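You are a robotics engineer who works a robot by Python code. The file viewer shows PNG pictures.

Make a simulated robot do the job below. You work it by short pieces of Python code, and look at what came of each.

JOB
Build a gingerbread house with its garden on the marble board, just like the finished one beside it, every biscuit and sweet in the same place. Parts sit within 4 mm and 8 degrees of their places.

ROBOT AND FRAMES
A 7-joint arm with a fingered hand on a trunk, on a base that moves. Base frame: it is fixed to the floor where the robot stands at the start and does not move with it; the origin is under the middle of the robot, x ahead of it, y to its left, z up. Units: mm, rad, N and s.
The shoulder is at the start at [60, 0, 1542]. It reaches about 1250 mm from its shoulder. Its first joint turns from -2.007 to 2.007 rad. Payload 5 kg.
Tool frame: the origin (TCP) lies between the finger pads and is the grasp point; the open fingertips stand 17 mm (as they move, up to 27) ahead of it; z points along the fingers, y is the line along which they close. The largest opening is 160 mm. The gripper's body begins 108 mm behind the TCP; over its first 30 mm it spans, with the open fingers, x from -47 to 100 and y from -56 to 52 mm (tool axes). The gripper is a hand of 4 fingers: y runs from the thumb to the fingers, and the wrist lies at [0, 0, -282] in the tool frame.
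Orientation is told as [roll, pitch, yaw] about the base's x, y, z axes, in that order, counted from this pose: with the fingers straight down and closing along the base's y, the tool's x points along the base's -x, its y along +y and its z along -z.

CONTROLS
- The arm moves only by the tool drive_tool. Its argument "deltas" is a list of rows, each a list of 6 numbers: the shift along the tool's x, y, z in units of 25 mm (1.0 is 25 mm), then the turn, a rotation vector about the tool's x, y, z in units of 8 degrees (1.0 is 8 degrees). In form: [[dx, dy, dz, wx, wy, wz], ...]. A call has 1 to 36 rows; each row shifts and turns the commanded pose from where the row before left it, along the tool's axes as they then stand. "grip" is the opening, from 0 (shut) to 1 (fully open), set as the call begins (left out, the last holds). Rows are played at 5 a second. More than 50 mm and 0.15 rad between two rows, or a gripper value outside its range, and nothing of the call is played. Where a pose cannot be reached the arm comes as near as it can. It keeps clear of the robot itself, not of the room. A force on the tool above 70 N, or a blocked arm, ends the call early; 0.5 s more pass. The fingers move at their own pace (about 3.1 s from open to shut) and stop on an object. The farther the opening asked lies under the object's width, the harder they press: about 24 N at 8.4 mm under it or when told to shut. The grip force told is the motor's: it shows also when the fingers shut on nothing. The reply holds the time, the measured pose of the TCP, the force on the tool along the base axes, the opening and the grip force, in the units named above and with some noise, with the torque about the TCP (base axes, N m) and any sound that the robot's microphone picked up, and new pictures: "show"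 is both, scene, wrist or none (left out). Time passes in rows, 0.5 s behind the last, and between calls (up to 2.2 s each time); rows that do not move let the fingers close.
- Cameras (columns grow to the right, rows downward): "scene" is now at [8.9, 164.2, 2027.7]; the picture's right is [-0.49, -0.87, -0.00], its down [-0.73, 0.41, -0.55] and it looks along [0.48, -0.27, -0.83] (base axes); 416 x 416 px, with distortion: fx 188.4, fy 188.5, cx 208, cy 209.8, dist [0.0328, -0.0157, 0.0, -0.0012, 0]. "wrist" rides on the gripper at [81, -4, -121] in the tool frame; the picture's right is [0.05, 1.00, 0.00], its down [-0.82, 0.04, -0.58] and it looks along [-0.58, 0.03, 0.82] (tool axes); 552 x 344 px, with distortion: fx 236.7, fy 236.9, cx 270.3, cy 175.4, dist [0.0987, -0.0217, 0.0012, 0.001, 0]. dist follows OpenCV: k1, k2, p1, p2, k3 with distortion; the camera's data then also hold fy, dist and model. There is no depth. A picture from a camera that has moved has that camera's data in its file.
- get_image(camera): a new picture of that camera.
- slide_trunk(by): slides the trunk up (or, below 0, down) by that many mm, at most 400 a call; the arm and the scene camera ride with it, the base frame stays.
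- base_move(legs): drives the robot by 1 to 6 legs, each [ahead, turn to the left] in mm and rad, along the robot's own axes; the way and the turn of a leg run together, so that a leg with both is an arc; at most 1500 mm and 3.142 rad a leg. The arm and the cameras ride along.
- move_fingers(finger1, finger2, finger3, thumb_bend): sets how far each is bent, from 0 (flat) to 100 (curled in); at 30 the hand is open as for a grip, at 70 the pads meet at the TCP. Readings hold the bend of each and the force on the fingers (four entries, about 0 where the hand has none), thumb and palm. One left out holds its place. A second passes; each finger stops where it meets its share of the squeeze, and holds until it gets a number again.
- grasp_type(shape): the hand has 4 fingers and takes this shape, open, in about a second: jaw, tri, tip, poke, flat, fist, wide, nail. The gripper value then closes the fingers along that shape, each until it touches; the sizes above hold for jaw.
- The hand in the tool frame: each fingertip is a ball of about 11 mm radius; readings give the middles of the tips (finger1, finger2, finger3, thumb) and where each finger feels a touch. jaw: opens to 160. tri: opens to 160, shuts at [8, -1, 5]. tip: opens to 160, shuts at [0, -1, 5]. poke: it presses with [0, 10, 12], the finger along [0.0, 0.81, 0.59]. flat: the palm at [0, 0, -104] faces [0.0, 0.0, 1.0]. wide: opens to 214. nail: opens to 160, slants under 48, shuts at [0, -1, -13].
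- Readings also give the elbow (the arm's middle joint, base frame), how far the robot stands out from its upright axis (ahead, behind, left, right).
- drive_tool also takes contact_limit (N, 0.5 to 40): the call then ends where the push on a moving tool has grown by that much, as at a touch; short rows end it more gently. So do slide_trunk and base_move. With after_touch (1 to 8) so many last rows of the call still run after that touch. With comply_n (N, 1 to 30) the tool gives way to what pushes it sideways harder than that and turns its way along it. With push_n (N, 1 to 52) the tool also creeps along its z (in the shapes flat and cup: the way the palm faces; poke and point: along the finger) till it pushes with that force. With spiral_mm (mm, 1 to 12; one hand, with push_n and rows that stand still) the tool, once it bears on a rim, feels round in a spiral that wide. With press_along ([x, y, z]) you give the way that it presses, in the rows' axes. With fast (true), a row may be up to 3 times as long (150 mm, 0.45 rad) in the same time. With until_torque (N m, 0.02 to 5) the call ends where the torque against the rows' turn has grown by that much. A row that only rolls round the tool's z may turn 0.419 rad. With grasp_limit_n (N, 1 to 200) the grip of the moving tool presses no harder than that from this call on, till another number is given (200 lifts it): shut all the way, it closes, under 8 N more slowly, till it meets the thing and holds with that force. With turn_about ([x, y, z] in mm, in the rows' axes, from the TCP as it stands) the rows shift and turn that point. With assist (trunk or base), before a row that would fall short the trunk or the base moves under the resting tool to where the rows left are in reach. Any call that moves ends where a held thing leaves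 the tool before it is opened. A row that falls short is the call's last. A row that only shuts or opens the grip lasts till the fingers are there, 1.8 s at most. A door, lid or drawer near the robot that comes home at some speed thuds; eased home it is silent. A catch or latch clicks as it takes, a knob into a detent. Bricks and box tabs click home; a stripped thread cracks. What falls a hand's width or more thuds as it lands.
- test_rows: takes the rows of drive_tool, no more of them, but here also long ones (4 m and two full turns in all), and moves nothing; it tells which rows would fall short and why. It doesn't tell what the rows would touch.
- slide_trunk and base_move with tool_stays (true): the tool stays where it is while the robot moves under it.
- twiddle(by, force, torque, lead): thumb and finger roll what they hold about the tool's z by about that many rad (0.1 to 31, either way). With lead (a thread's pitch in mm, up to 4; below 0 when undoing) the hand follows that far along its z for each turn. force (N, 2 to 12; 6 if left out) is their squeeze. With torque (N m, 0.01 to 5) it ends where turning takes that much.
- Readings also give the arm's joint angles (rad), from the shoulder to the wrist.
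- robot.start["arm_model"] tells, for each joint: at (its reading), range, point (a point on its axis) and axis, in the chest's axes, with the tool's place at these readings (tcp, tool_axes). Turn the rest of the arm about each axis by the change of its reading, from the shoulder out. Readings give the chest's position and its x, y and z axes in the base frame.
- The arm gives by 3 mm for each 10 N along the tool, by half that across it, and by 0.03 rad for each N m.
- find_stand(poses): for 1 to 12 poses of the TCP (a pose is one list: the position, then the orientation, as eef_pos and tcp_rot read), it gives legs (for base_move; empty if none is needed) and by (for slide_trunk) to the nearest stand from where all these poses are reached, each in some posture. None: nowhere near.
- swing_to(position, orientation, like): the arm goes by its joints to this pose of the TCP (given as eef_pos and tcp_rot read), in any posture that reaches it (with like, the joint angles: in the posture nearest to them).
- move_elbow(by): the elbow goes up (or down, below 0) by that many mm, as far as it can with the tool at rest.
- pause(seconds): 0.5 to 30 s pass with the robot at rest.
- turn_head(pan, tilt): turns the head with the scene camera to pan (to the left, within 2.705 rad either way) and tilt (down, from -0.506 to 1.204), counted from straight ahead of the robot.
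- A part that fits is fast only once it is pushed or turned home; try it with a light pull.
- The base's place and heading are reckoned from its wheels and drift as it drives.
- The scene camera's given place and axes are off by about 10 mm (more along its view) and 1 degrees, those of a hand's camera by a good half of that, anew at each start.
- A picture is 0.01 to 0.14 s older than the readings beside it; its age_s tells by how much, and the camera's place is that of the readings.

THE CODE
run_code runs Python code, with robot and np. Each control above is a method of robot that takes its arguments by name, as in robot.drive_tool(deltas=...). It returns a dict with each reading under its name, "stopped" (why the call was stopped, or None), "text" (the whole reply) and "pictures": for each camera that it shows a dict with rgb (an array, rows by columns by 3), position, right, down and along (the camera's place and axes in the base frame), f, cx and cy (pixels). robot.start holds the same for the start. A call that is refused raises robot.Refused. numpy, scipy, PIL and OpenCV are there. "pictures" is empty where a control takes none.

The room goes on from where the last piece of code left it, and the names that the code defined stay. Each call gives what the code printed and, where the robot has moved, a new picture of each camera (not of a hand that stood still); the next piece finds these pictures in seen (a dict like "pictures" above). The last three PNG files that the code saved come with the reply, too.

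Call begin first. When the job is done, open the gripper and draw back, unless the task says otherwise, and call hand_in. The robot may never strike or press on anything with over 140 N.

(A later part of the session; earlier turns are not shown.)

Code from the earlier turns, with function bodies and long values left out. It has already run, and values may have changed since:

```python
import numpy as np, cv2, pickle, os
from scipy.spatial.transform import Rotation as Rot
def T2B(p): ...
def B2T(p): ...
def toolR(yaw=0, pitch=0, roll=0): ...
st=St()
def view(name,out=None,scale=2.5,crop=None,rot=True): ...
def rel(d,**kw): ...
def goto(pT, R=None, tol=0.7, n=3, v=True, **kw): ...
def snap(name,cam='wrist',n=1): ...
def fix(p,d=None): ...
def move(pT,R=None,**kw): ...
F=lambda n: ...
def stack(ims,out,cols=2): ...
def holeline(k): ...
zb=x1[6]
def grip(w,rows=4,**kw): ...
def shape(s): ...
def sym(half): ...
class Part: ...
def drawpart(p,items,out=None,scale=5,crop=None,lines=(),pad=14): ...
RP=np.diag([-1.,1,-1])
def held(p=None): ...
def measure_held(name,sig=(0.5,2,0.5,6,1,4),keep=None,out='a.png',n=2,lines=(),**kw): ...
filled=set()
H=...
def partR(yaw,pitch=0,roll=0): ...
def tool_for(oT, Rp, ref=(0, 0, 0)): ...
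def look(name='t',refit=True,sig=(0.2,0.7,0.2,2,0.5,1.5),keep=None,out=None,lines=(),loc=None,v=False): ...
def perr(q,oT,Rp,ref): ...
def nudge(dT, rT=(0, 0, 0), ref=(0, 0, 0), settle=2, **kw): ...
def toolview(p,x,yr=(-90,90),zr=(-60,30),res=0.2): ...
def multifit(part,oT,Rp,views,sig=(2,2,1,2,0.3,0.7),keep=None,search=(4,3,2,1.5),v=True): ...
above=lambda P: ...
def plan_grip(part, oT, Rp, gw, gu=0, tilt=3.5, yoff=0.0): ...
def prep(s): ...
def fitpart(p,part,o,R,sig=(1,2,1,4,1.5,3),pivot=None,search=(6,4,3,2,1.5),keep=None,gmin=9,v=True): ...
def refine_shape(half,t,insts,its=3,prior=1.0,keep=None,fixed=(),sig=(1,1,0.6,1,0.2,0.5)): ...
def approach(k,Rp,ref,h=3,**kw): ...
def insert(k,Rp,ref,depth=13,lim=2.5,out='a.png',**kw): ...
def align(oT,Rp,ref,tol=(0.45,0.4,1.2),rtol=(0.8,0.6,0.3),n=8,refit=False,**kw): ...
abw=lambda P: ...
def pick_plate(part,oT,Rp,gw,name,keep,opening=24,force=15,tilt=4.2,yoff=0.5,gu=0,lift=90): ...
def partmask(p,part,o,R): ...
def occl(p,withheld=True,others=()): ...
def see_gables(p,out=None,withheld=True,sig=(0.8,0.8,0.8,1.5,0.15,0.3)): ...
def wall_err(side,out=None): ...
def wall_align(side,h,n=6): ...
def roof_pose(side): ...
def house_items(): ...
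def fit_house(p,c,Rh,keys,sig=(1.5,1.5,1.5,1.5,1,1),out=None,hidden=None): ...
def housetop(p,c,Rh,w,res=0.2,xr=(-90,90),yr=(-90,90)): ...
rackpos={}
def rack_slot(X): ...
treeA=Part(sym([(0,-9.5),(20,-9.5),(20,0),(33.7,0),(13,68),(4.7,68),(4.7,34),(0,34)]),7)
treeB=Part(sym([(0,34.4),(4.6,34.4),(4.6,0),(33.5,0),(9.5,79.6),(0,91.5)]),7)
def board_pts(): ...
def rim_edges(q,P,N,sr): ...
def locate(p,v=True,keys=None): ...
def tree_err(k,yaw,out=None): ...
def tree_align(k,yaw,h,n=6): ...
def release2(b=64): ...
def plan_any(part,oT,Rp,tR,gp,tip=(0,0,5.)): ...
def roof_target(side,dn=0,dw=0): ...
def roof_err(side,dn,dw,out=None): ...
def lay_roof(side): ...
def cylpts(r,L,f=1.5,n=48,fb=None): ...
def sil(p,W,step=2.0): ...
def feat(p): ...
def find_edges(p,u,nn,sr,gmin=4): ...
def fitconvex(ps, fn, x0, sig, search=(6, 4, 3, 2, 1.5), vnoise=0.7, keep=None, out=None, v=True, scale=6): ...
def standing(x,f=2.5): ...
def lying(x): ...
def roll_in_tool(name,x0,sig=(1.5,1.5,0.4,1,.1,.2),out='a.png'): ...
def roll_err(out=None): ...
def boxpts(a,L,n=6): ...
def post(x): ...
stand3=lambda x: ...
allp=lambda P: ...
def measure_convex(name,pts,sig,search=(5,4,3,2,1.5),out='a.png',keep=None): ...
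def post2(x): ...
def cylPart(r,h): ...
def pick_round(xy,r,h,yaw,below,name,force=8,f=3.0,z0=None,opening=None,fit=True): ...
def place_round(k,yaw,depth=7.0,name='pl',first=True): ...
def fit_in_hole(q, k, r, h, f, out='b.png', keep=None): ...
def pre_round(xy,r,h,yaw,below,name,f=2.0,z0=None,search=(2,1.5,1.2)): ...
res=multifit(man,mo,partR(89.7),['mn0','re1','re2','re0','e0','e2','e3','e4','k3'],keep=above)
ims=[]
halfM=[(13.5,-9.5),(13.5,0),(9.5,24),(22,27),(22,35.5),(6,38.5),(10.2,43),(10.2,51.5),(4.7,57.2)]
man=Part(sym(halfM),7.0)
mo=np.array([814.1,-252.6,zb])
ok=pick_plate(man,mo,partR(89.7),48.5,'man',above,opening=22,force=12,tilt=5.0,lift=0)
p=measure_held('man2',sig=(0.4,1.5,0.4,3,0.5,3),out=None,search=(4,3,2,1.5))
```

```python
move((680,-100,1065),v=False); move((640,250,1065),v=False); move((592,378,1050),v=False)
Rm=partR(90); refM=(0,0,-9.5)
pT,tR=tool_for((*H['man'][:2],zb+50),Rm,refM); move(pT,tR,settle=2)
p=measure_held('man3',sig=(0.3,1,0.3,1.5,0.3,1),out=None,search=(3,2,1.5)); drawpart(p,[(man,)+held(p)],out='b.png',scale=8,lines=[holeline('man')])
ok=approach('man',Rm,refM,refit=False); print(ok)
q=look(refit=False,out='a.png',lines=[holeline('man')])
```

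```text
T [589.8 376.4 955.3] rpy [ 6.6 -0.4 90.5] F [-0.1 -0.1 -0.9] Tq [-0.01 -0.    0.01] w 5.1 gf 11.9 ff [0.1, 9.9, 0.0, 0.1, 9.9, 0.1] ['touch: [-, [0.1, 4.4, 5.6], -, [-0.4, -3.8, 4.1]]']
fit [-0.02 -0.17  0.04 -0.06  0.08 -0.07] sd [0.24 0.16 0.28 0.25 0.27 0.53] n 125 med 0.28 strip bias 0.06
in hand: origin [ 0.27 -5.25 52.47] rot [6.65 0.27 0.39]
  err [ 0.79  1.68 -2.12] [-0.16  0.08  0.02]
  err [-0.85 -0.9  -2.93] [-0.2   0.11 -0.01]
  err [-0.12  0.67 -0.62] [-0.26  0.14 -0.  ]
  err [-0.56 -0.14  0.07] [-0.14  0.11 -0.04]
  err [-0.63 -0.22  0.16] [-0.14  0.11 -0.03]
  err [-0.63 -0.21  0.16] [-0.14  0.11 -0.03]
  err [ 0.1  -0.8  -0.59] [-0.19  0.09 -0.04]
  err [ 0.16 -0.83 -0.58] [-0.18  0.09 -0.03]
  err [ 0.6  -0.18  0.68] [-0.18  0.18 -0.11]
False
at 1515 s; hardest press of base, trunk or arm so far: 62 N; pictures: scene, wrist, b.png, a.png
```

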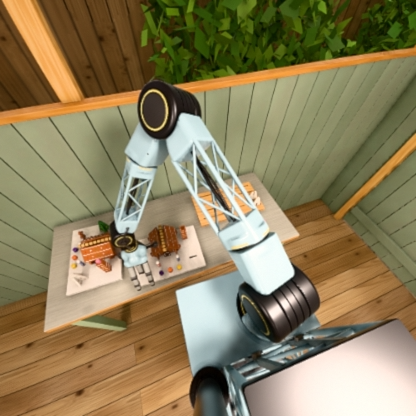

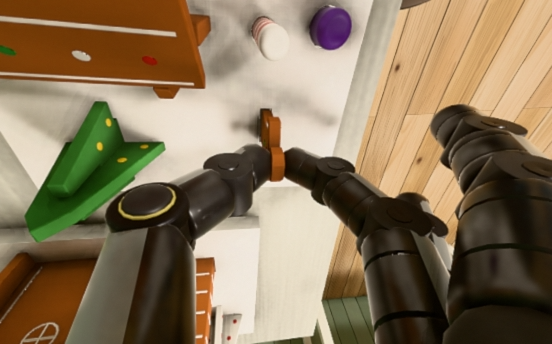

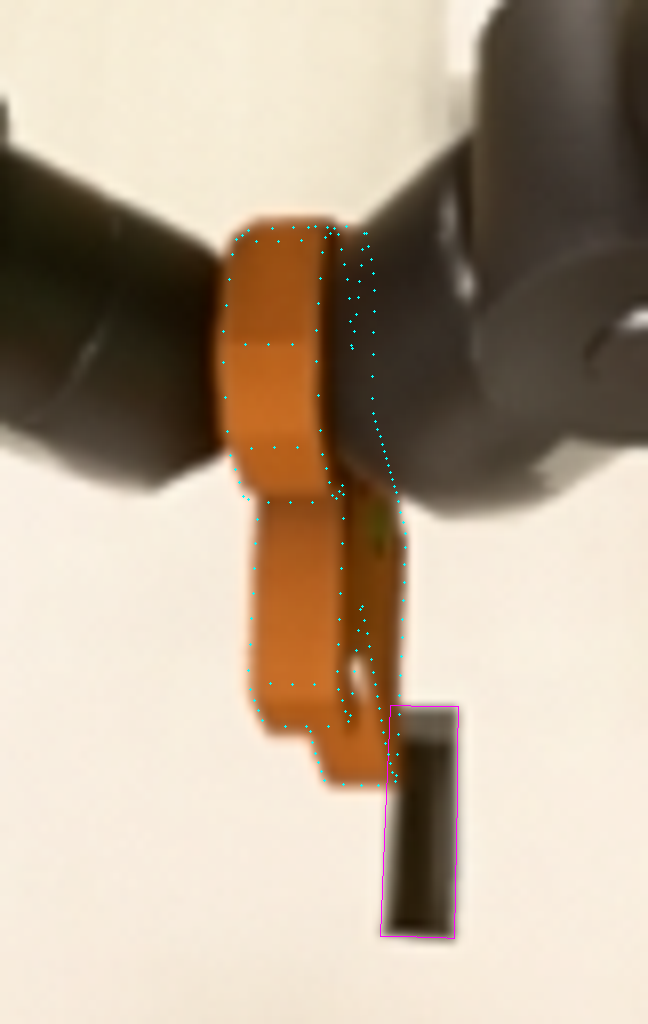

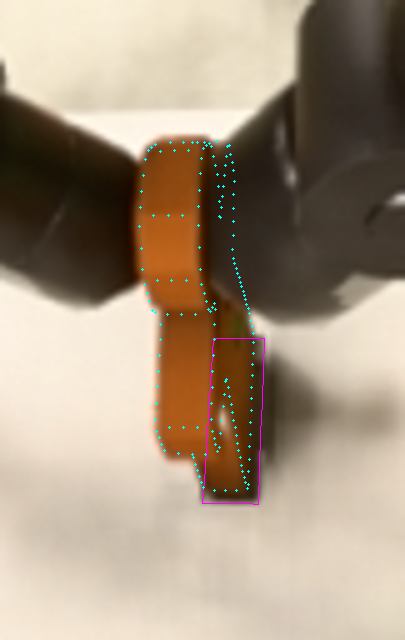

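```python
ok=align((*H['man'][:2],zb+3),Rm,refM,tol=(0.5,0.55,1.3),n=5); print(ok)
e=insert('man',Rm,refM); view('t','b.png',scale=5,crop=(220,80,330,200))
```

```text
err [ 0.6  -0.16  0.69] [-0.18  0.18 -0.11]
  err [-0.64 -0.12 -0.22] [-0.23  0.08  0.02]
  err [0.59 0.37 0.25] [-0.23  0.1   0.01]
  err [0.57 0.3  0.38] [-0.24  0.1   0.01]
  err [-0.69 -0.11 -0.15] [-0.14  0.08  0.03]
False
T [590.7 378.9 894.6] rpy [ 6.4 -0.5 90.4] F [-0.2 -0.1  0.5] Tq [-0.02  0.01 -0.03] w 5.3 gf 11.7 ff [0.0, 10.8, 0.0, 0.0, 10.8, 0.1] ['touch: [-, [0.2, 4.2, 5.4], -, [0.0, -4.2, 4.5]]', "stopped in row 14: the force on the tool changed by as much as was asked; the commanded pose now lies on the row's line, as far along as the tool got"]
after (array([ 0.18, -0.61,  8.81]), array([-0.19,  0.19, -0.03]))
at 1522 s; hardest press of base, trunk or arm so far: 62 N; pictures: scene, wrist, a.png, b.png
```

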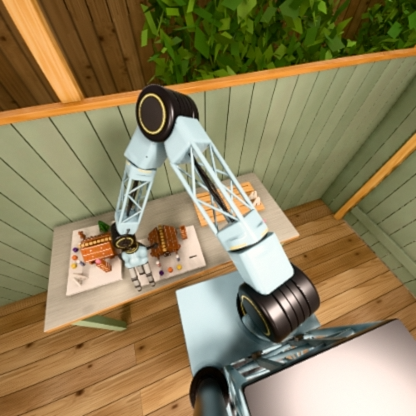

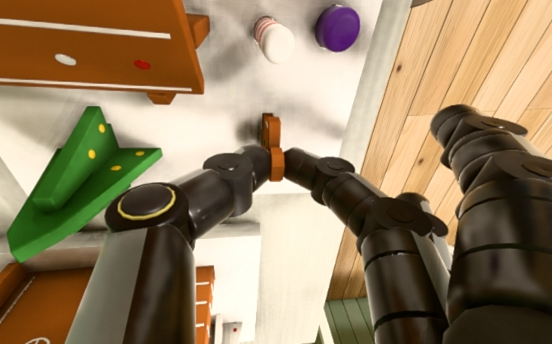

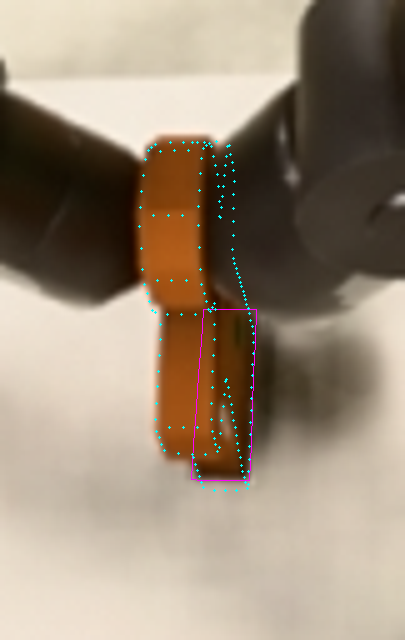

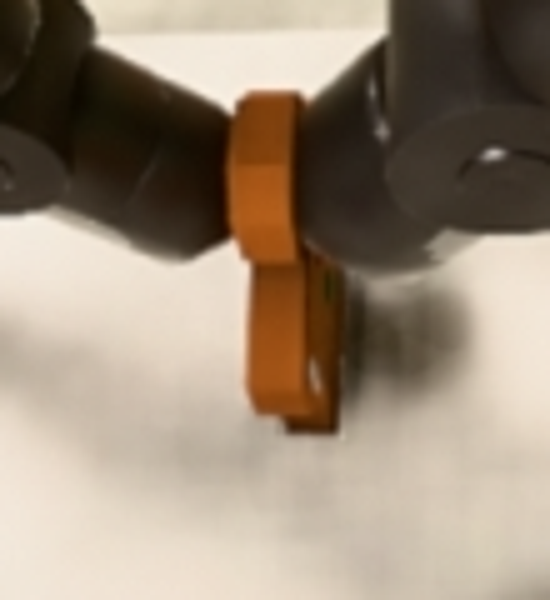

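```python
o_,R_=held(st.q)
grip(19)
rel((0,0,12),step=3,v=False); rel((0,0,40),step=10,settle=2)
filled.add('man')
p=occl(fix(snap('man5',n=2)),False); q=locate(p)
o,R=fitpart(q,man,o_,R_,sig=(1,1,.7,2,.5,1.5),keep=above,search=(3,2,1.5)); print(B2T(o),B2T(Rot.from_matrix(R@Rm.T).as_rotvec(degrees=True)))
drawpart(q,[(man,o,R)],out='a.png',scale=7)
move((594,378,1040),toolR(90),v=False); move((660,200,1060),v=False); move((800,-250,1040),v=False); goto((800,-300,1010),toolR(90))
snap('wt0',n=2); view('wt0','b.png',scale=2)
print(rackpos['wA'],rackpos['wB'])
multifit(treeA,rackpos['wA'][:3],partR(89.7),['wt0','re1','re2','re0','mn0'],keep=above)
multifit(treeB,rackpos['wB'][:3],partR(89.7),['wt0','re1','re2','re0'],keep=abw)
```

```text
T [590.6 379.  894.3] rpy [ 6.4 -0.5 90.4] F [ 0.1 -0.3  0. ] Tq [-0.02 -0.02  0.  ] w 19.7 gf 0.0 ff [0.0, 0.0, 0.0, 0.1, 0.0, 0.0] 
T [592.4 379.4 944.7] rpy [ 6.5 -0.5 90.4] F [-0.4  0.5  0. ] Tq [-0.01 -0.03  0.  ] w 19.7 gf 0.1 ff [0.0, 0.1, 0.0, 0.1, 0.0, 0.0] 
locate [-0.24 -0.29  0.16] n 0 41 med 0.08
fit [-0.02 -0.09  0.07 -0.04  0.06 -0.65] sd [0.49 0.38 0.66 0.5  0.45 0.54] n 122 med 0.23 strip bias 0.04
[590.03 378.96 841.15] [ 0.14 -0.23 -0.62]
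T [ 800.3 -300.9 1009.8] rpy [ 0.2  0.  90.1] F [-0.2  0.3 -0.3] Tq [-0.03 -0.02  0.02] w 19.7 gf 0.1 ff [0.0, 0.0, 0.0, 0.1, 0.0, 0.1] 
[ 849.56 -337.5   840.44   -0.02   -0.43   -0.05] [ 794.25 -337.32  830.36   -0.03   -1.04    0.02]
wt0 [ 850.15 -337.98  840.45   -0.02   -0.02    0.15]
re1 [ 850.   -336.57  840.79    0.02    0.53   -0.04]
re2 [ 848.78 -337.62  840.27    0.02   -0.33   -0.16]
re0 [ 849.03 -336.06  840.2     0.04   -0.18   -0.02]
mn0 [ 848.92 -336.34  839.98   -0.03   -0.33    0.04]
wt0 [ 795.16 -337.91  830.44    0.02   -0.58   -0.02]
re1 [ 794.23 -335.99  830.37   -0.01    0.35   -0.14]
re2 [ 793.83 -337.54  830.2     0.01   -0.15   -0.12]
re0 [ 794.67 -336.24  831.27    0.08    0.89   -0.04]
at 1537 s; hardest press of base, trunk or arm so far: 62 N; pictures: scene, wrist, a.png, b.png
```

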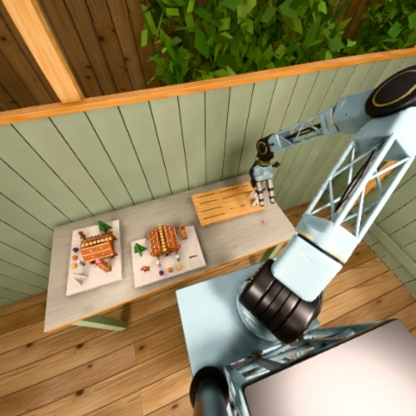

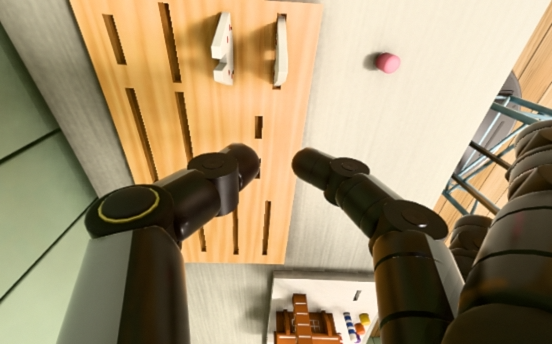

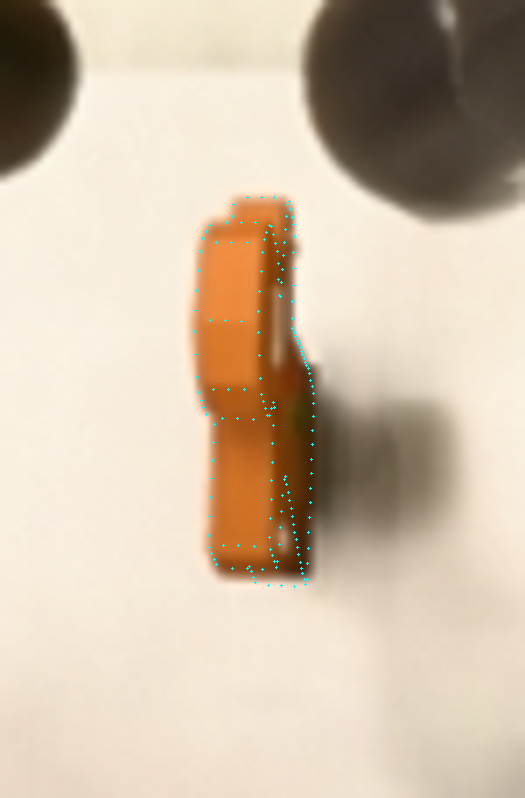

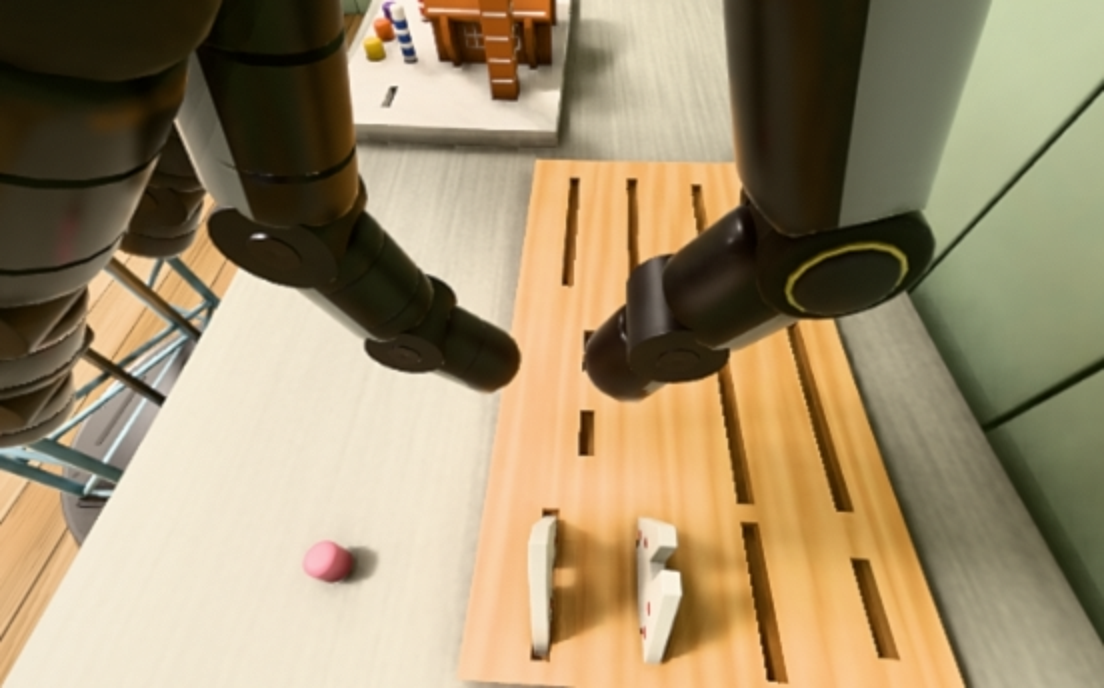

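```python
ok=pick_plate(treeA,np.array([849.5,-337.3,840.4]),partR(89.7),59,'wA',above,opening=22,force=12,tilt=6.0,gu=10.3,lift=0); print(ok)
view('wA1','b.png',scale=2)
```

```text
T [ 850.9 -327.6  983. ] rpy [ 6.   0.2 89.6] F [ 0.5 -0.4  0.2] Tq [-0.01 -0.03 -0.01] w 21.4 gf 0.0 ff [0.0, 0.0, 0.0, 0.0, 0.1, 0.0] 
T [ 850.5 -327.6  904.5] rpy [ 6.2 -0.1 89.6] F [-0.3 -0.4  0. ] Tq [-0.02  0.   -0.02] w 21.4 gf 0.0 ff [0.1, 0.0, 0.0, 0.1, 0.0, 0.0] 
fit [ 0.88 -0.66  0.59 -0.18  0.02  0.18] sd [0.44 0.25 0.68 0.27 0.1  0.26] n 175 med 0.33 strip bias 0.25
before [ 9.   -6.55 63.18] plan [10.3  -5.67 63.68]
T [ 850.1 -328.6  903.6] rpy [ 6.1 -0.  89.7] F [-0.5  0.1  0.1] Tq [-0.01  0.02 -0.01] w 4.5 gf 12.3 ff [0.0, 10.5, 0.1, 0.1, 10.7, 0.0] ['touch: [-, [-0.1, 2.3, 5.0], -, [-0.4, -6.0, 6.0]]']
fit [ 0.23 -1.25  0.17  1.25  0.04  1.8 ] sd [0.27 0.23 0.35 0.42 0.3  0.65] n 150 med 0.53 strip bias 0.14
in hand: origin [ 8.84 -5.9  62.96] rot [ 4.75  0.13 -1.79]
True
at 1548 s; hardest press of base, trunk or arm so far: 62 N; pictures: scene, wrist, a.png, b.png
```

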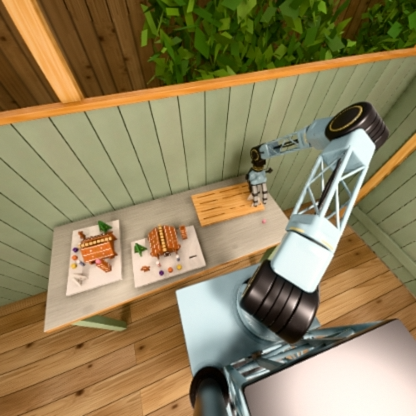

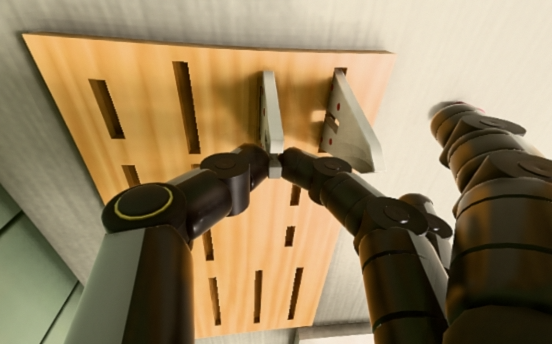

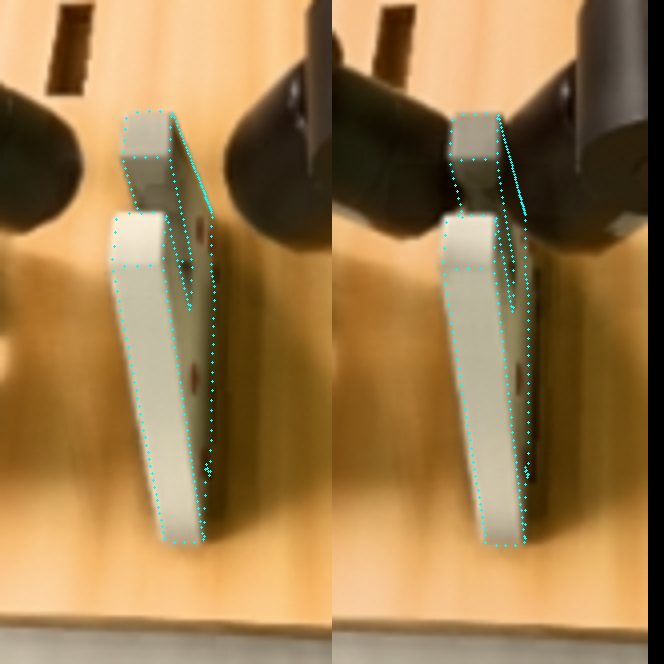

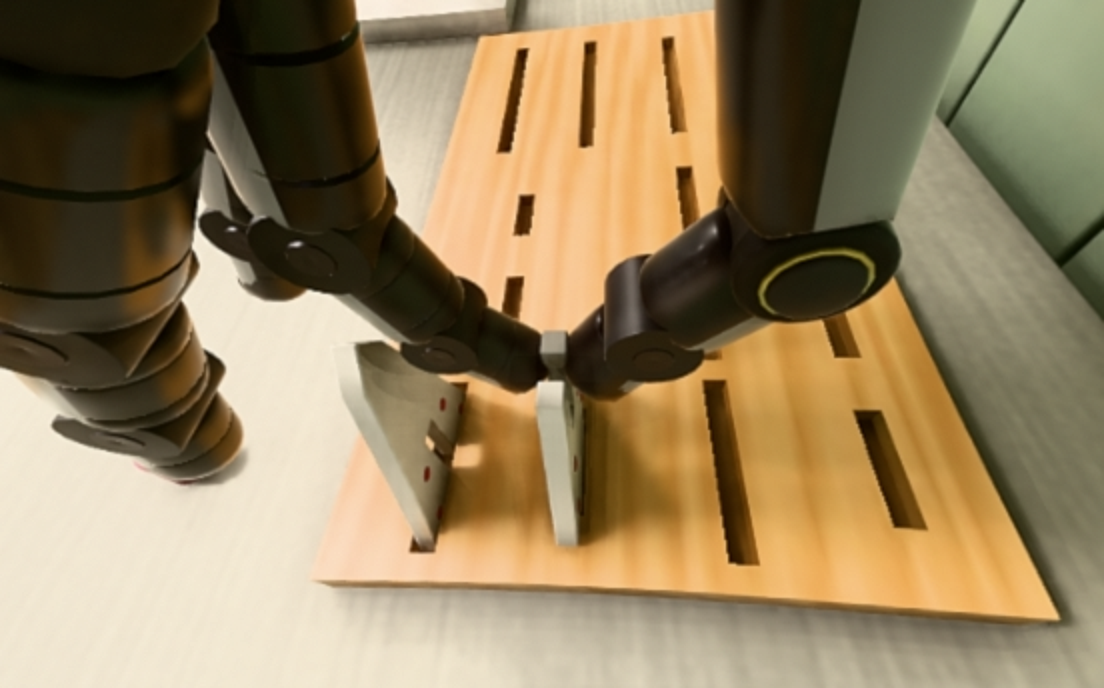

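```python
rel((0,0,6),step=2); rel((0,0,10),step=3); rel((0,0,110),step=15,v=False)
move((690,-100,1030),settle=3,v=False)
st.hR=Rot.from_rotvec([5.8,0,0],degrees=True).as_matrix()@RP; st.ho=np.array([8.9,-7.0,63.0])
p=measure_held('wA2',sig=(0.4,1.5,0.4,3,0.7,3),out=None,search=(4,3,2,1.5)); drawpart(p,[(treeA,)+held(p)],out='a.png',scale=7); view('wA2','b.png',scale=7,crop=(235,55,315,190))
```

```text
T [ 849.8 -328.8  910.5] rpy [ 6.2 -0.  89.6] F [-1.3  0.5 -0.6] Tq [ 0.04 -0.01  0.01] w 4.5 gf 12.1 ff [0.0, 10.6, 0.0, 0.1, 10.6, 0.1] ['touch: [-, [-0.4, 2.4, 4.5], -, [-0.2, -6.2, 4.8]]']
T [ 849.3 -328.9  921.6] rpy [ 6.2 -0.1 89.7] F [-0.4  0.8  0.2] Tq [-0.01 -0.    0.  ] w 4.5 gf 12.3 ff [0.0, 10.6, 0.0, 0.0, 10.5, 0.1] ['touch: [-, [-0.1, 2.1, 5.0], -, [0.4, -6.0, 4.7]]']
fit [ 0.13 -0.4   0.1   0.4   0.24 -0.37] sd [0.27 0.16 0.36 0.17 0.6  0.33] n 184 med 0.31 strip bias 0.03
in hand: origin [ 9.02 -6.91 62.87] rot [5.4  0.22 0.38]
at 1555 s; hardest press of base, trunk or arm so far: 62 N; pictures: scene, wrist, a.png, b.png
```

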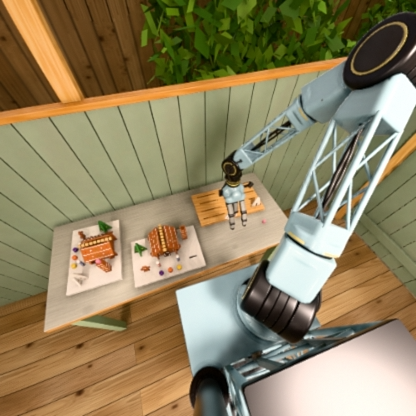

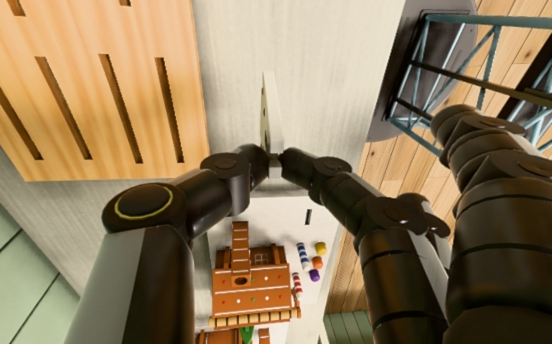

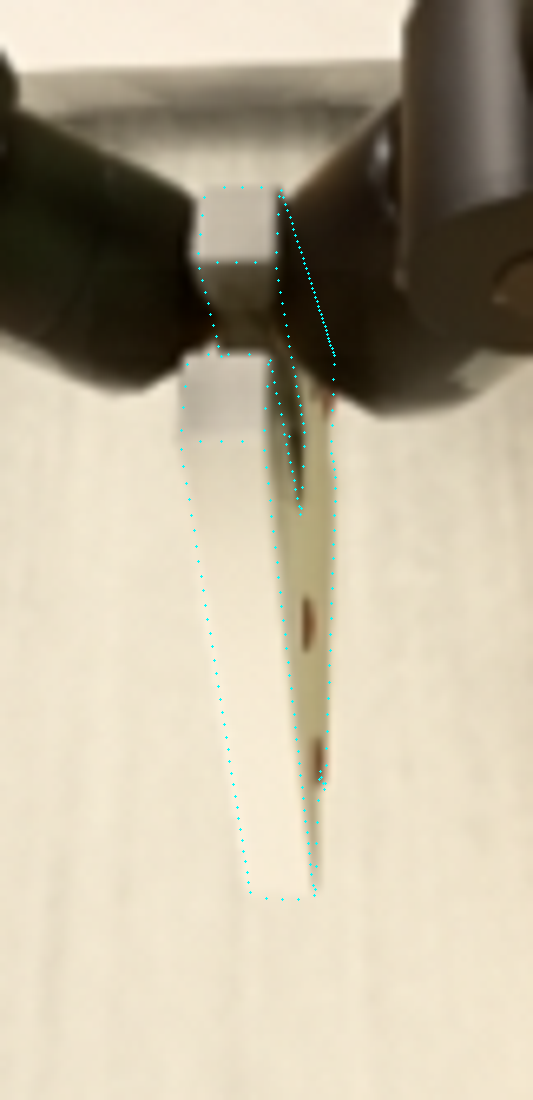

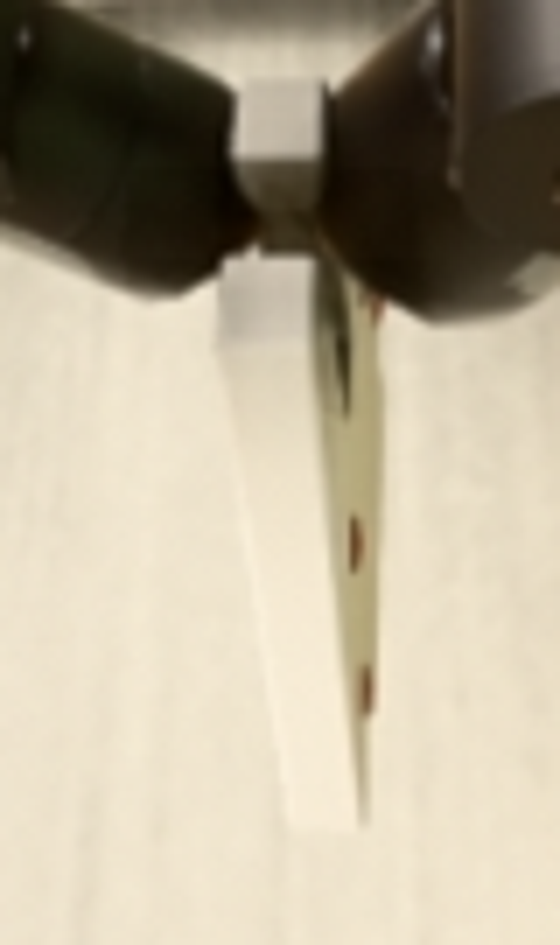

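```python
RA=partR(90); refA=(0,0,-9.5)
move((660,40,1030),v=False); move((605,125,1000),v=False)
pT,tR=tool_for((*H['white'][:2],zb+50),RA,refA); move(pT,tR,settle=2)
p=measure_held('wA3',sig=(0.3,0.7,0.3,1.0,0.4,0.7),out=None,search=(2.5,2,1.5)); drawpart(p,[(treeA,)+held(p)],out='b.png',scale=6,lines=[holeline('white')])
q=locate(occl(p))
ok=approach('white',RA,refA,refit=False); print(ok)
q=look(refit=False,out='a.png',lines=[holeline('white')])
```

```text
T [587.2 144.8 964.4] rpy [ 5.3 -0.3 90.3] F [-0.5  0.5 -0.7] Tq [ 0.01 -0.02  0.  ] w 4.3 gf 12.2 ff [0.0, 9.9, 0.0, 0.0, 9.9, 0.0] ['touch: [-, [0.0, 2.8, 4.6], -, [-0.2, -4.7, 5.2]]']
fit [-0.02  0.34  0.05 -2.15  0.11  0.41] sd [0.21 0.15 0.27 0.17 0.34 0.3 ] n 186 med 0.27 strip bias 0.09
in hand: origin [ 9.13 -8.8  62.53] rot [ 7.55  0.35 -0.02]
locate [-1.28 -0.37 -0.34] n 11 87 med 0.13
  err [ 0.82  0.55 -0.34] [ 0.03  0.01 -0.06]
  err [-0.28  0.24 -3.07] [ 0.09 -0.01 -0.08]
  err [0.95 1.03 0.49] [ 0.09  0.03 -0.04]
  err [-0.46  0.16  0.69] [ 0.12 -0.02 -0.08]
  err [-0.74  0.12 -0.3 ] [ 0.11 -0.02 -0.09]
  err [ 0.6  -0.31  0.68] [ 0.02  0.04 -0.01]
  err [0.39 0.7  0.04] [ 0.12  0.02 -0.11]
  err [ 0.31  0.57 -0.91] [ 0.12 -0.05 -0.08]
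  err [0.19 0.54 0.32] [ 0.18 -0.02 -0.1 ]
False
at 1566 s; hardest press of base, trunk or arm so far: 62 N; pictures: scene, wrist, b.png, a.png
```

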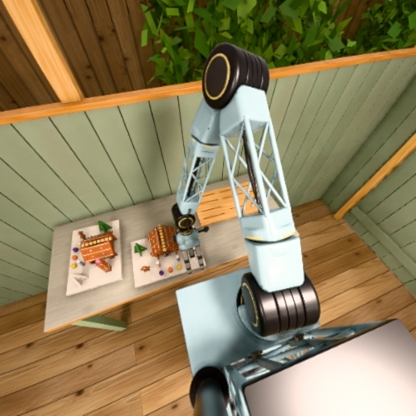

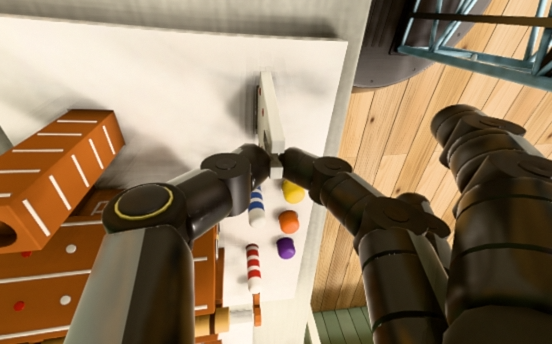

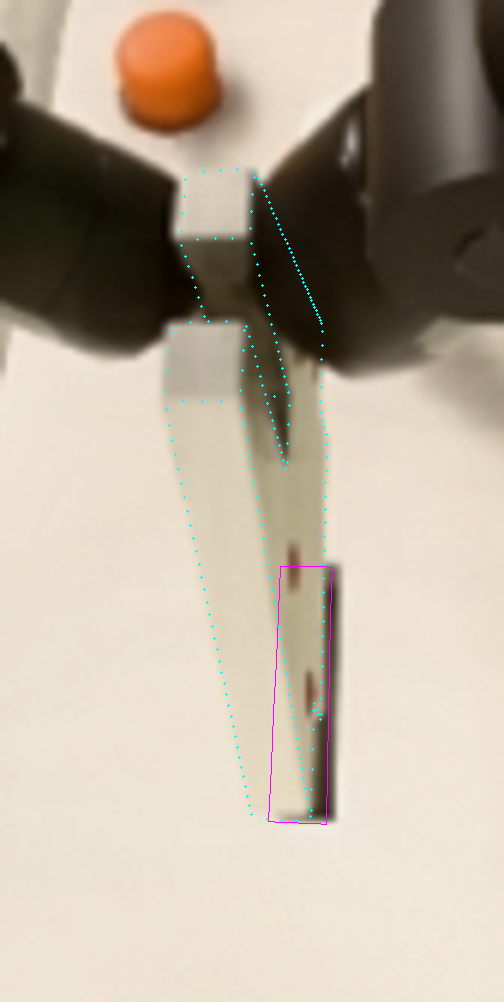

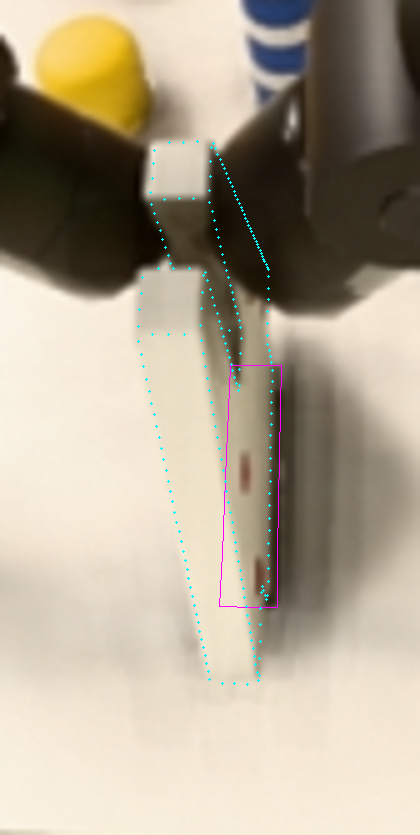

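```python
nudge((0.1,0.3,0),v=False)
e=insert('white',RA,refA); view('t','b.png',scale=5,crop=(220,50,330,200))
```

```text
T [587.4 145.6 904.5] rpy [ 7.5 -0.3 90.1] F [0.4 0.1 1. ] Tq [ 0.02  0.04 -0.03] w 4.2 gf 11.9 ff [0.1, 11.1, 0.0, 0.0, 11.1, 0.0] ['touch: [-, [-0.3, 2.9, 4.7], -, [-0.2, -5.8, 5.8]]', "stopped in row 14: the force on the tool changed by as much as was asked; the commanded pose now lies on the row's line, as far along as the tool got"]
after (array([-0.14, -0.51,  8.62]), array([ 0.11,  0.06, -0.09]))
at 1570 s; hardest press of base, trunk or arm so far: 62 N; pictures: scene, wrist, a.png, b.png
```

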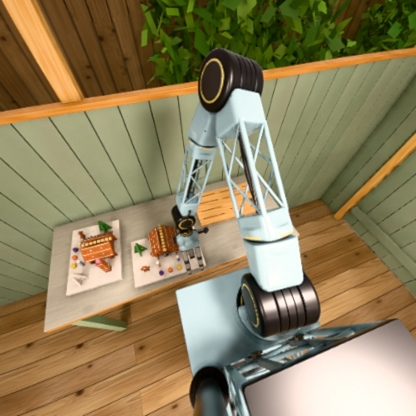

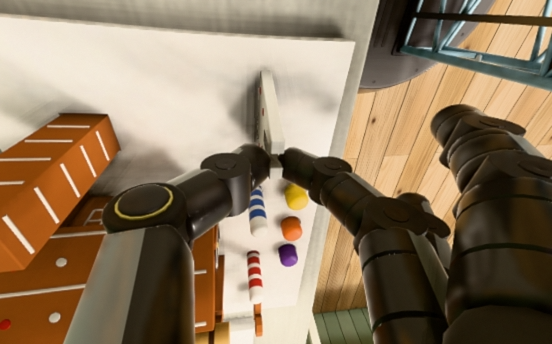

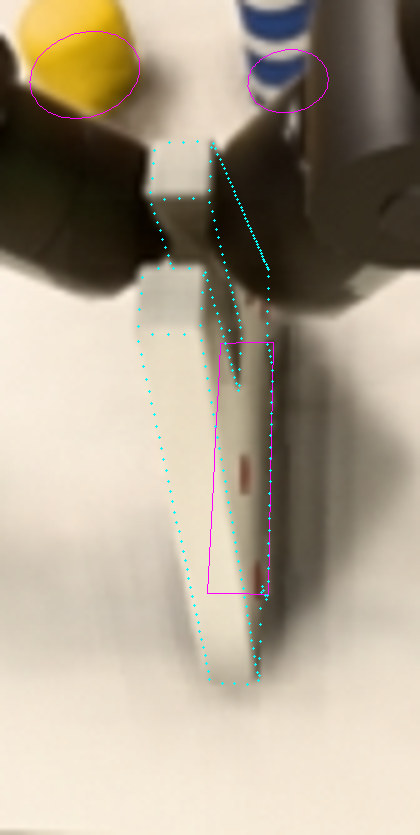

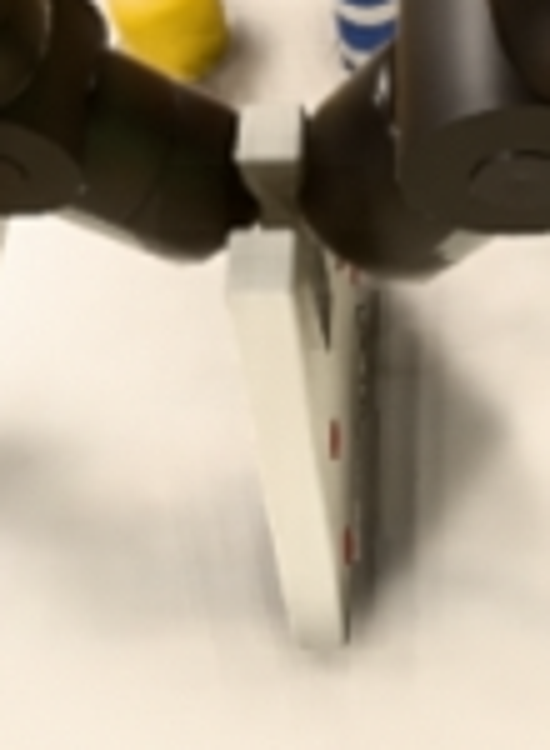

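```python
o_,R_=held(st.q)
grip(19)
rel((0,0,12),step=3,v=False); rel((0,0,40),step=10,settle=2)
filled.add('white')
p=occl(fix(snap('wA5',n=2)),False); q=locate(p)
o,R=fitpart(q,treeA,o_,R_,sig=(1,1,.7,2,.5,1.5),keep=above,search=(3,2,1.5)); print(B2T(o),B2T(Rot.from_matrix(R@RA.T).as_rotvec(degrees=True)))
drawpart(q,[(treeA,o,R)],out='a.png',scale=6)
```

```text
T [587.3 145.6 904.3] rpy [ 7.5 -0.3 90.1] F [-0.3  0.   0.1] Tq [0.03 0.02 0.02] w 19.3 gf 0.0 ff [0.0, 0.0, 0.0, 0.0, 0.0, 0.1] 
T [587.  144.4 955.2] rpy [ 7.5 -0.2 90. ] F [-0.3  0.1  0.2] Tq [-0.01 -0.   -0.02] w 19.3 gf 0.2 ff [0.1, 0.0, 0.0, 0.0, 0.0, 0.0] 
locate [-0.16 -0.52  1.7 ] n 0 85 med 0.16
fit [ 0.05  0.1   0.04 -0.25  0.02  0.08] sd [0.56 0.41 0.67 0.42 0.42 0.49] n 153 med 0.16 strip bias 0.07
[587.45 135.78 841.31] [-0.13 -0.31  0.17]
at 1575 s; hardest press of base, trunk or arm so far: 62 N; pictures: scene, wrist, a.png
```

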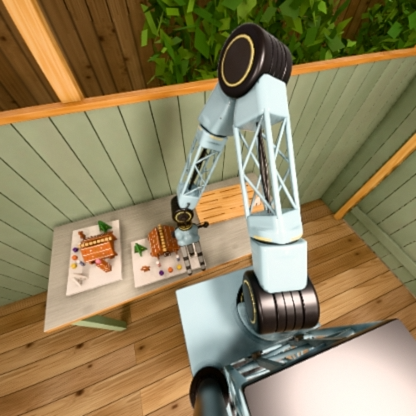

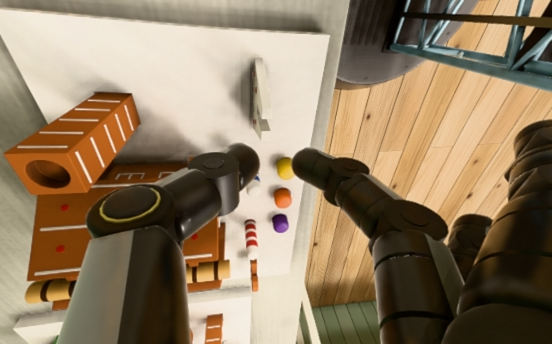

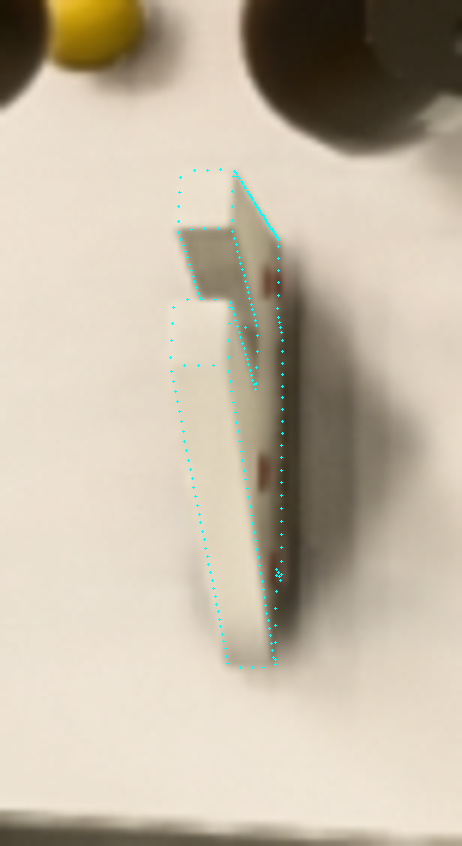

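```python
move((610,130,1010),toolR(90),v=False); move((680,0,1040),v=False); move((794,-330,1020),v=False)
ok=pick_plate(treeB,np.array([794.4,-337.2,830.4]),partR(89.7),81,'wB',abw,opening=22,force=12,tilt=6.0,lift=0); print(ok)
view('wB1','b.png',scale=2)
```

```text
T [ 793.3 -339.5  997. ] rpy [ 6.1 -0.1 89.7] F [ 0.   0.1 -0.4] Tq [ 0.03 -0.03 -0.01] w 20.8 gf 0.1 ff [0.0, 0.0, 0.0, 0.1, 0.0, 0.0] 
T [ 795.2 -337.3  915.8] rpy [ 5.9  0.  89.6] F [ 0.1 -0.   0. ] Tq [-0.03 -0.01  0.  ] w 20.9 gf 0.0 ff [0.0, 0.0, 0.0, 0.1, 0.1, 0.1] 
fit [ 0.08 -0.21  0.07 -0.2   0.    0.16] sd [0.53 0.3  0.68 0.25 0.1  0.33] n 163 med 0.26 strip bias -0.02
before [-0.17 -8.21 84.93] plan [ 0.   -7.97 85.56]
T [ 795.3 -337.1  915.7] rpy [ 5.9 -0.  89.6] F [ 0.  -0.   0.3] Tq [-0.01 -0.03  0.02] w 3.9 gf 12.1 ff [0.1, 10.6, 0.0, 0.1, 10.7, 0.0] ['touch: [-, [0.2, 3.3, 4.8], -, [-0.1, -5.3, 4.2]]']
fit [ 0.09 -0.27  0.08  3.49  0.01  6.7 ] sd [0.38 0.16 0.39 0.25 0.3  0.45] n 163 med 0.41 strip bias 0.24
in hand: origin [ 0.1  -3.35 85.16] rot [ 2.51  0.36 -6.69]
True
at 1590 s; hardest press of base, trunk or arm so far: 62 N; pictures: scene, wrist, a.png, b.png
```

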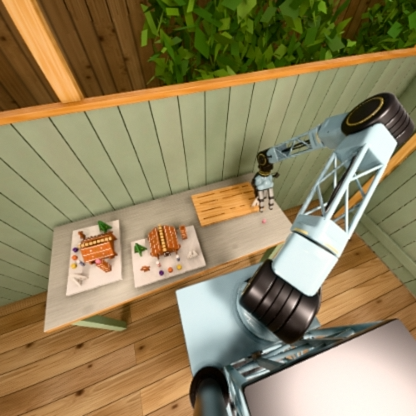

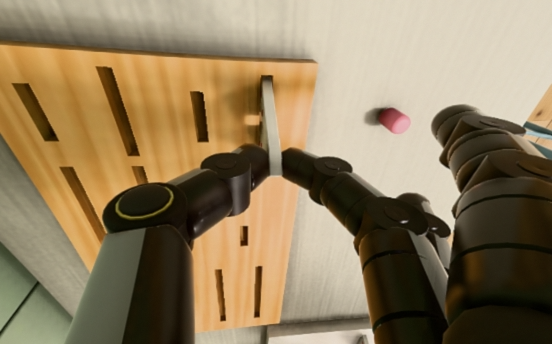

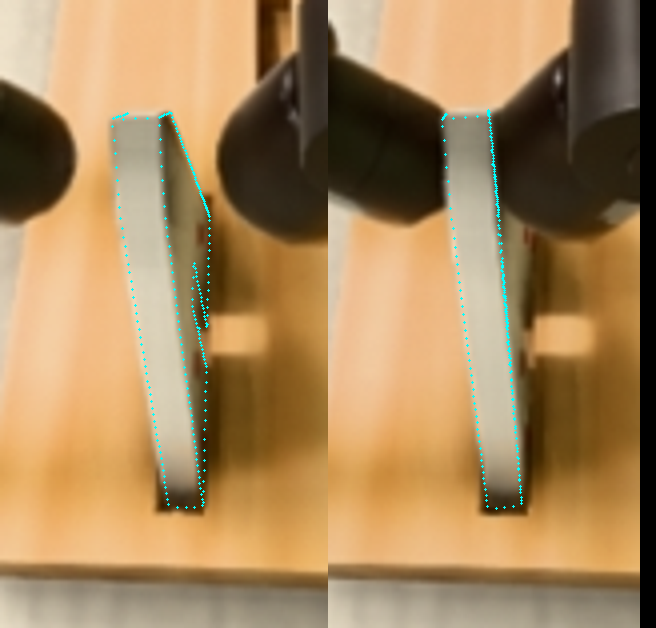

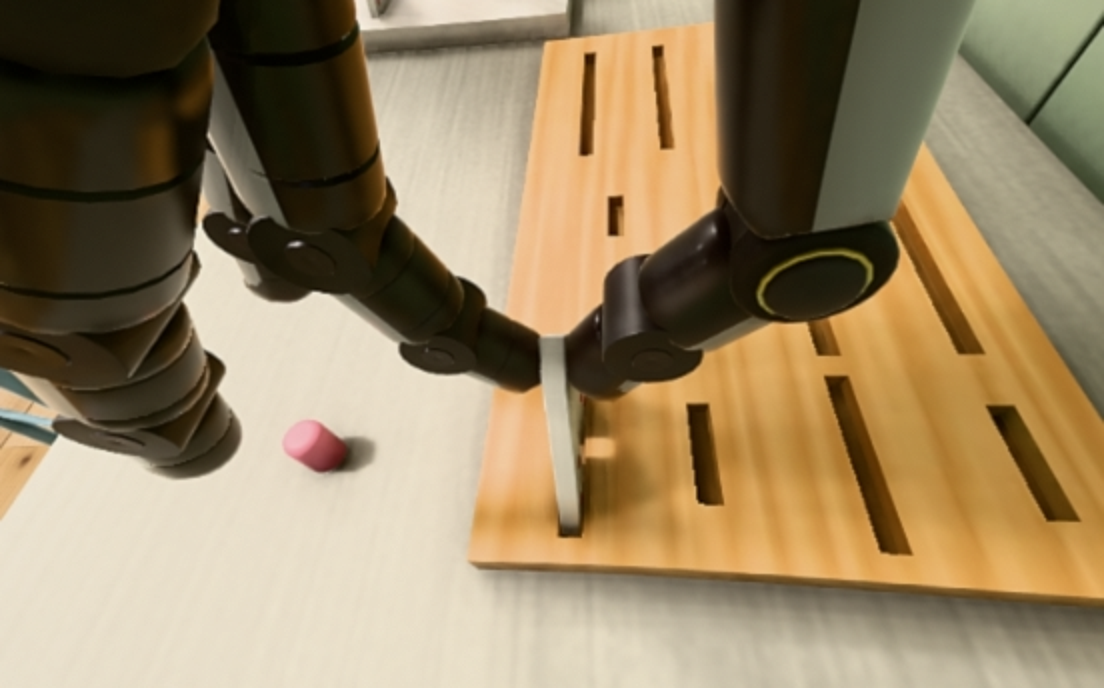

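```python
rel((0,0,6),step=2); rel((0,0,10),step=3); rel((0,0,110),step=15,v=False)
st.hR=Rot.from_rotvec([5.8,0,0],degrees=True).as_matrix()@RP; st.ho=np.array([0,-8.5,85.0])
RB=partR(180)
pT,tR=tool_for((720,-100,960),RB); move(pT,tR,settle=3,v=False)
p=measure_held('wB2',sig=(0.4,1.5,0.4,3,0.7,2),out=None,search=(4,3,2,1.5)); drawpart(p,[(treeB,)+held(p)],out='a.png',scale=7); view('wB2','b.png',scale=7,crop=(235,55,315,190))
```

```text
T [ 796.  -335.4  922.1] rpy [ 6.   0.  89.6] F [-0.6 -1.3 -0.6] Tq [0.04 0.04 0.  ] w 3.9 gf 11.8 ff [0.0, 10.6, 0.1, 0.0, 10.6, 0.0] ['touch: [-, [-0.1, 3.3, 4.6], -, [0.2, -4.5, 4.5]]']
T [ 795.8 -335.9  932.8] rpy [ 6.   0.  89.6] F [ 0.   0.4 -0.4] Tq [-0.02 -0.02  0.  ] w 3.9 gf 11.7 ff [0.0, 10.7, 0.1, 0.0, 10.7, 0.1] ['touch: [-, [-0.2, 3.5, 5.5], -, [0.5, -5.7, 3.8]]']
fit [-0.04  0.17  0.07  0.45  0.4   1.77] sd [0.32 0.16 0.37 0.18 0.41 0.44] n 168 med 0.32 strip bias 0.18
in hand: origin [ 0.59 -7.7  85.01] rot [ 5.35  0.49 -1.75]
at 1598 s; hardest press of base, trunk or arm so far: 62 N; pictures: scene, wrist, a.png, b.png
```

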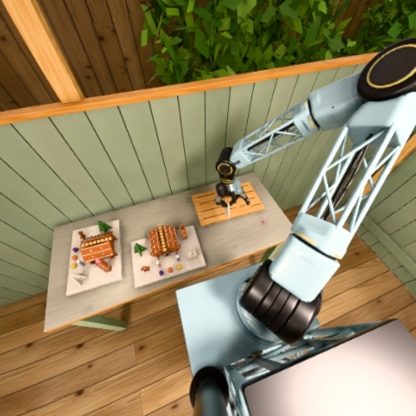

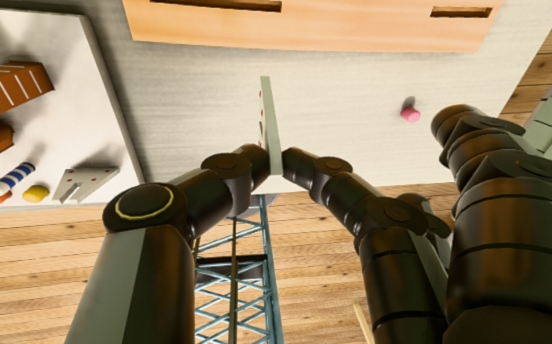

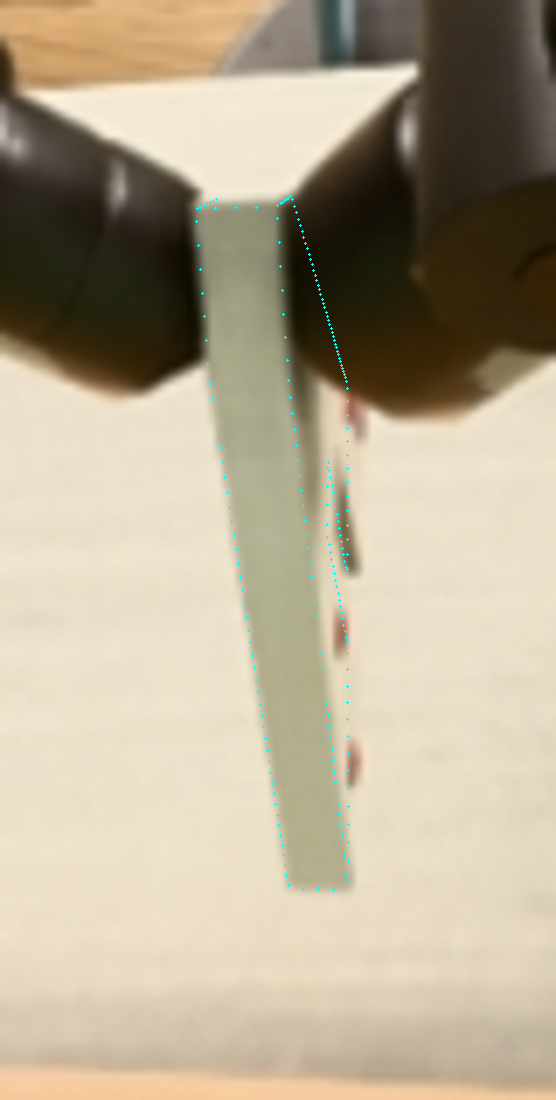

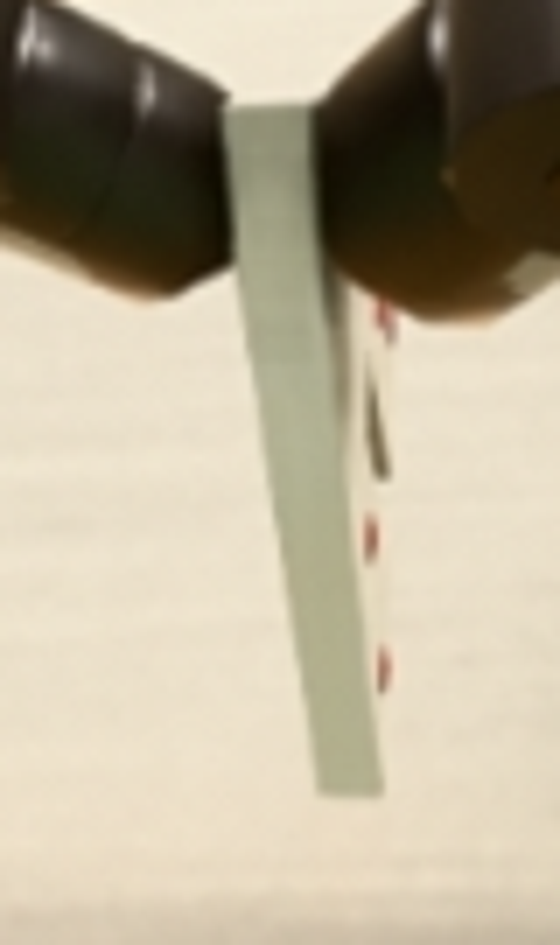

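```python
st.hR=Rot.from_rotvec([6.1,0.3,0],degrees=True).as_matrix()@RP; st.ho=np.array([0.4,-8.9,85.0])
pT,tR=tool_for((865,-235,915),RB); move(pT,tR,settle=3,v=False)
p=measure_held('wB3',sig=(0.4,1.5,0.4,2,0.7,1.5),out=None,search=(3,2,1.5)); drawpart(p,[(treeB,)+held(p)],out='a.png',scale=7); view('wB3','b.png',scale=7,crop=(235,55,315,190))
```

```text
fit [0.04 0.07 0.09 0.32 0.24 0.97] sd [0.31 0.16 0.37 0.21 0.37 0.52] n 175 med 0.4 strip bias 0.17
in hand: origin [ 0.69 -8.37 84.97] rot [ 5.77  0.59 -0.96]
at 1600 s; hardest press of base, trunk or arm so far: 62 N; pictures: scene, wrist, a.png, b.png
```

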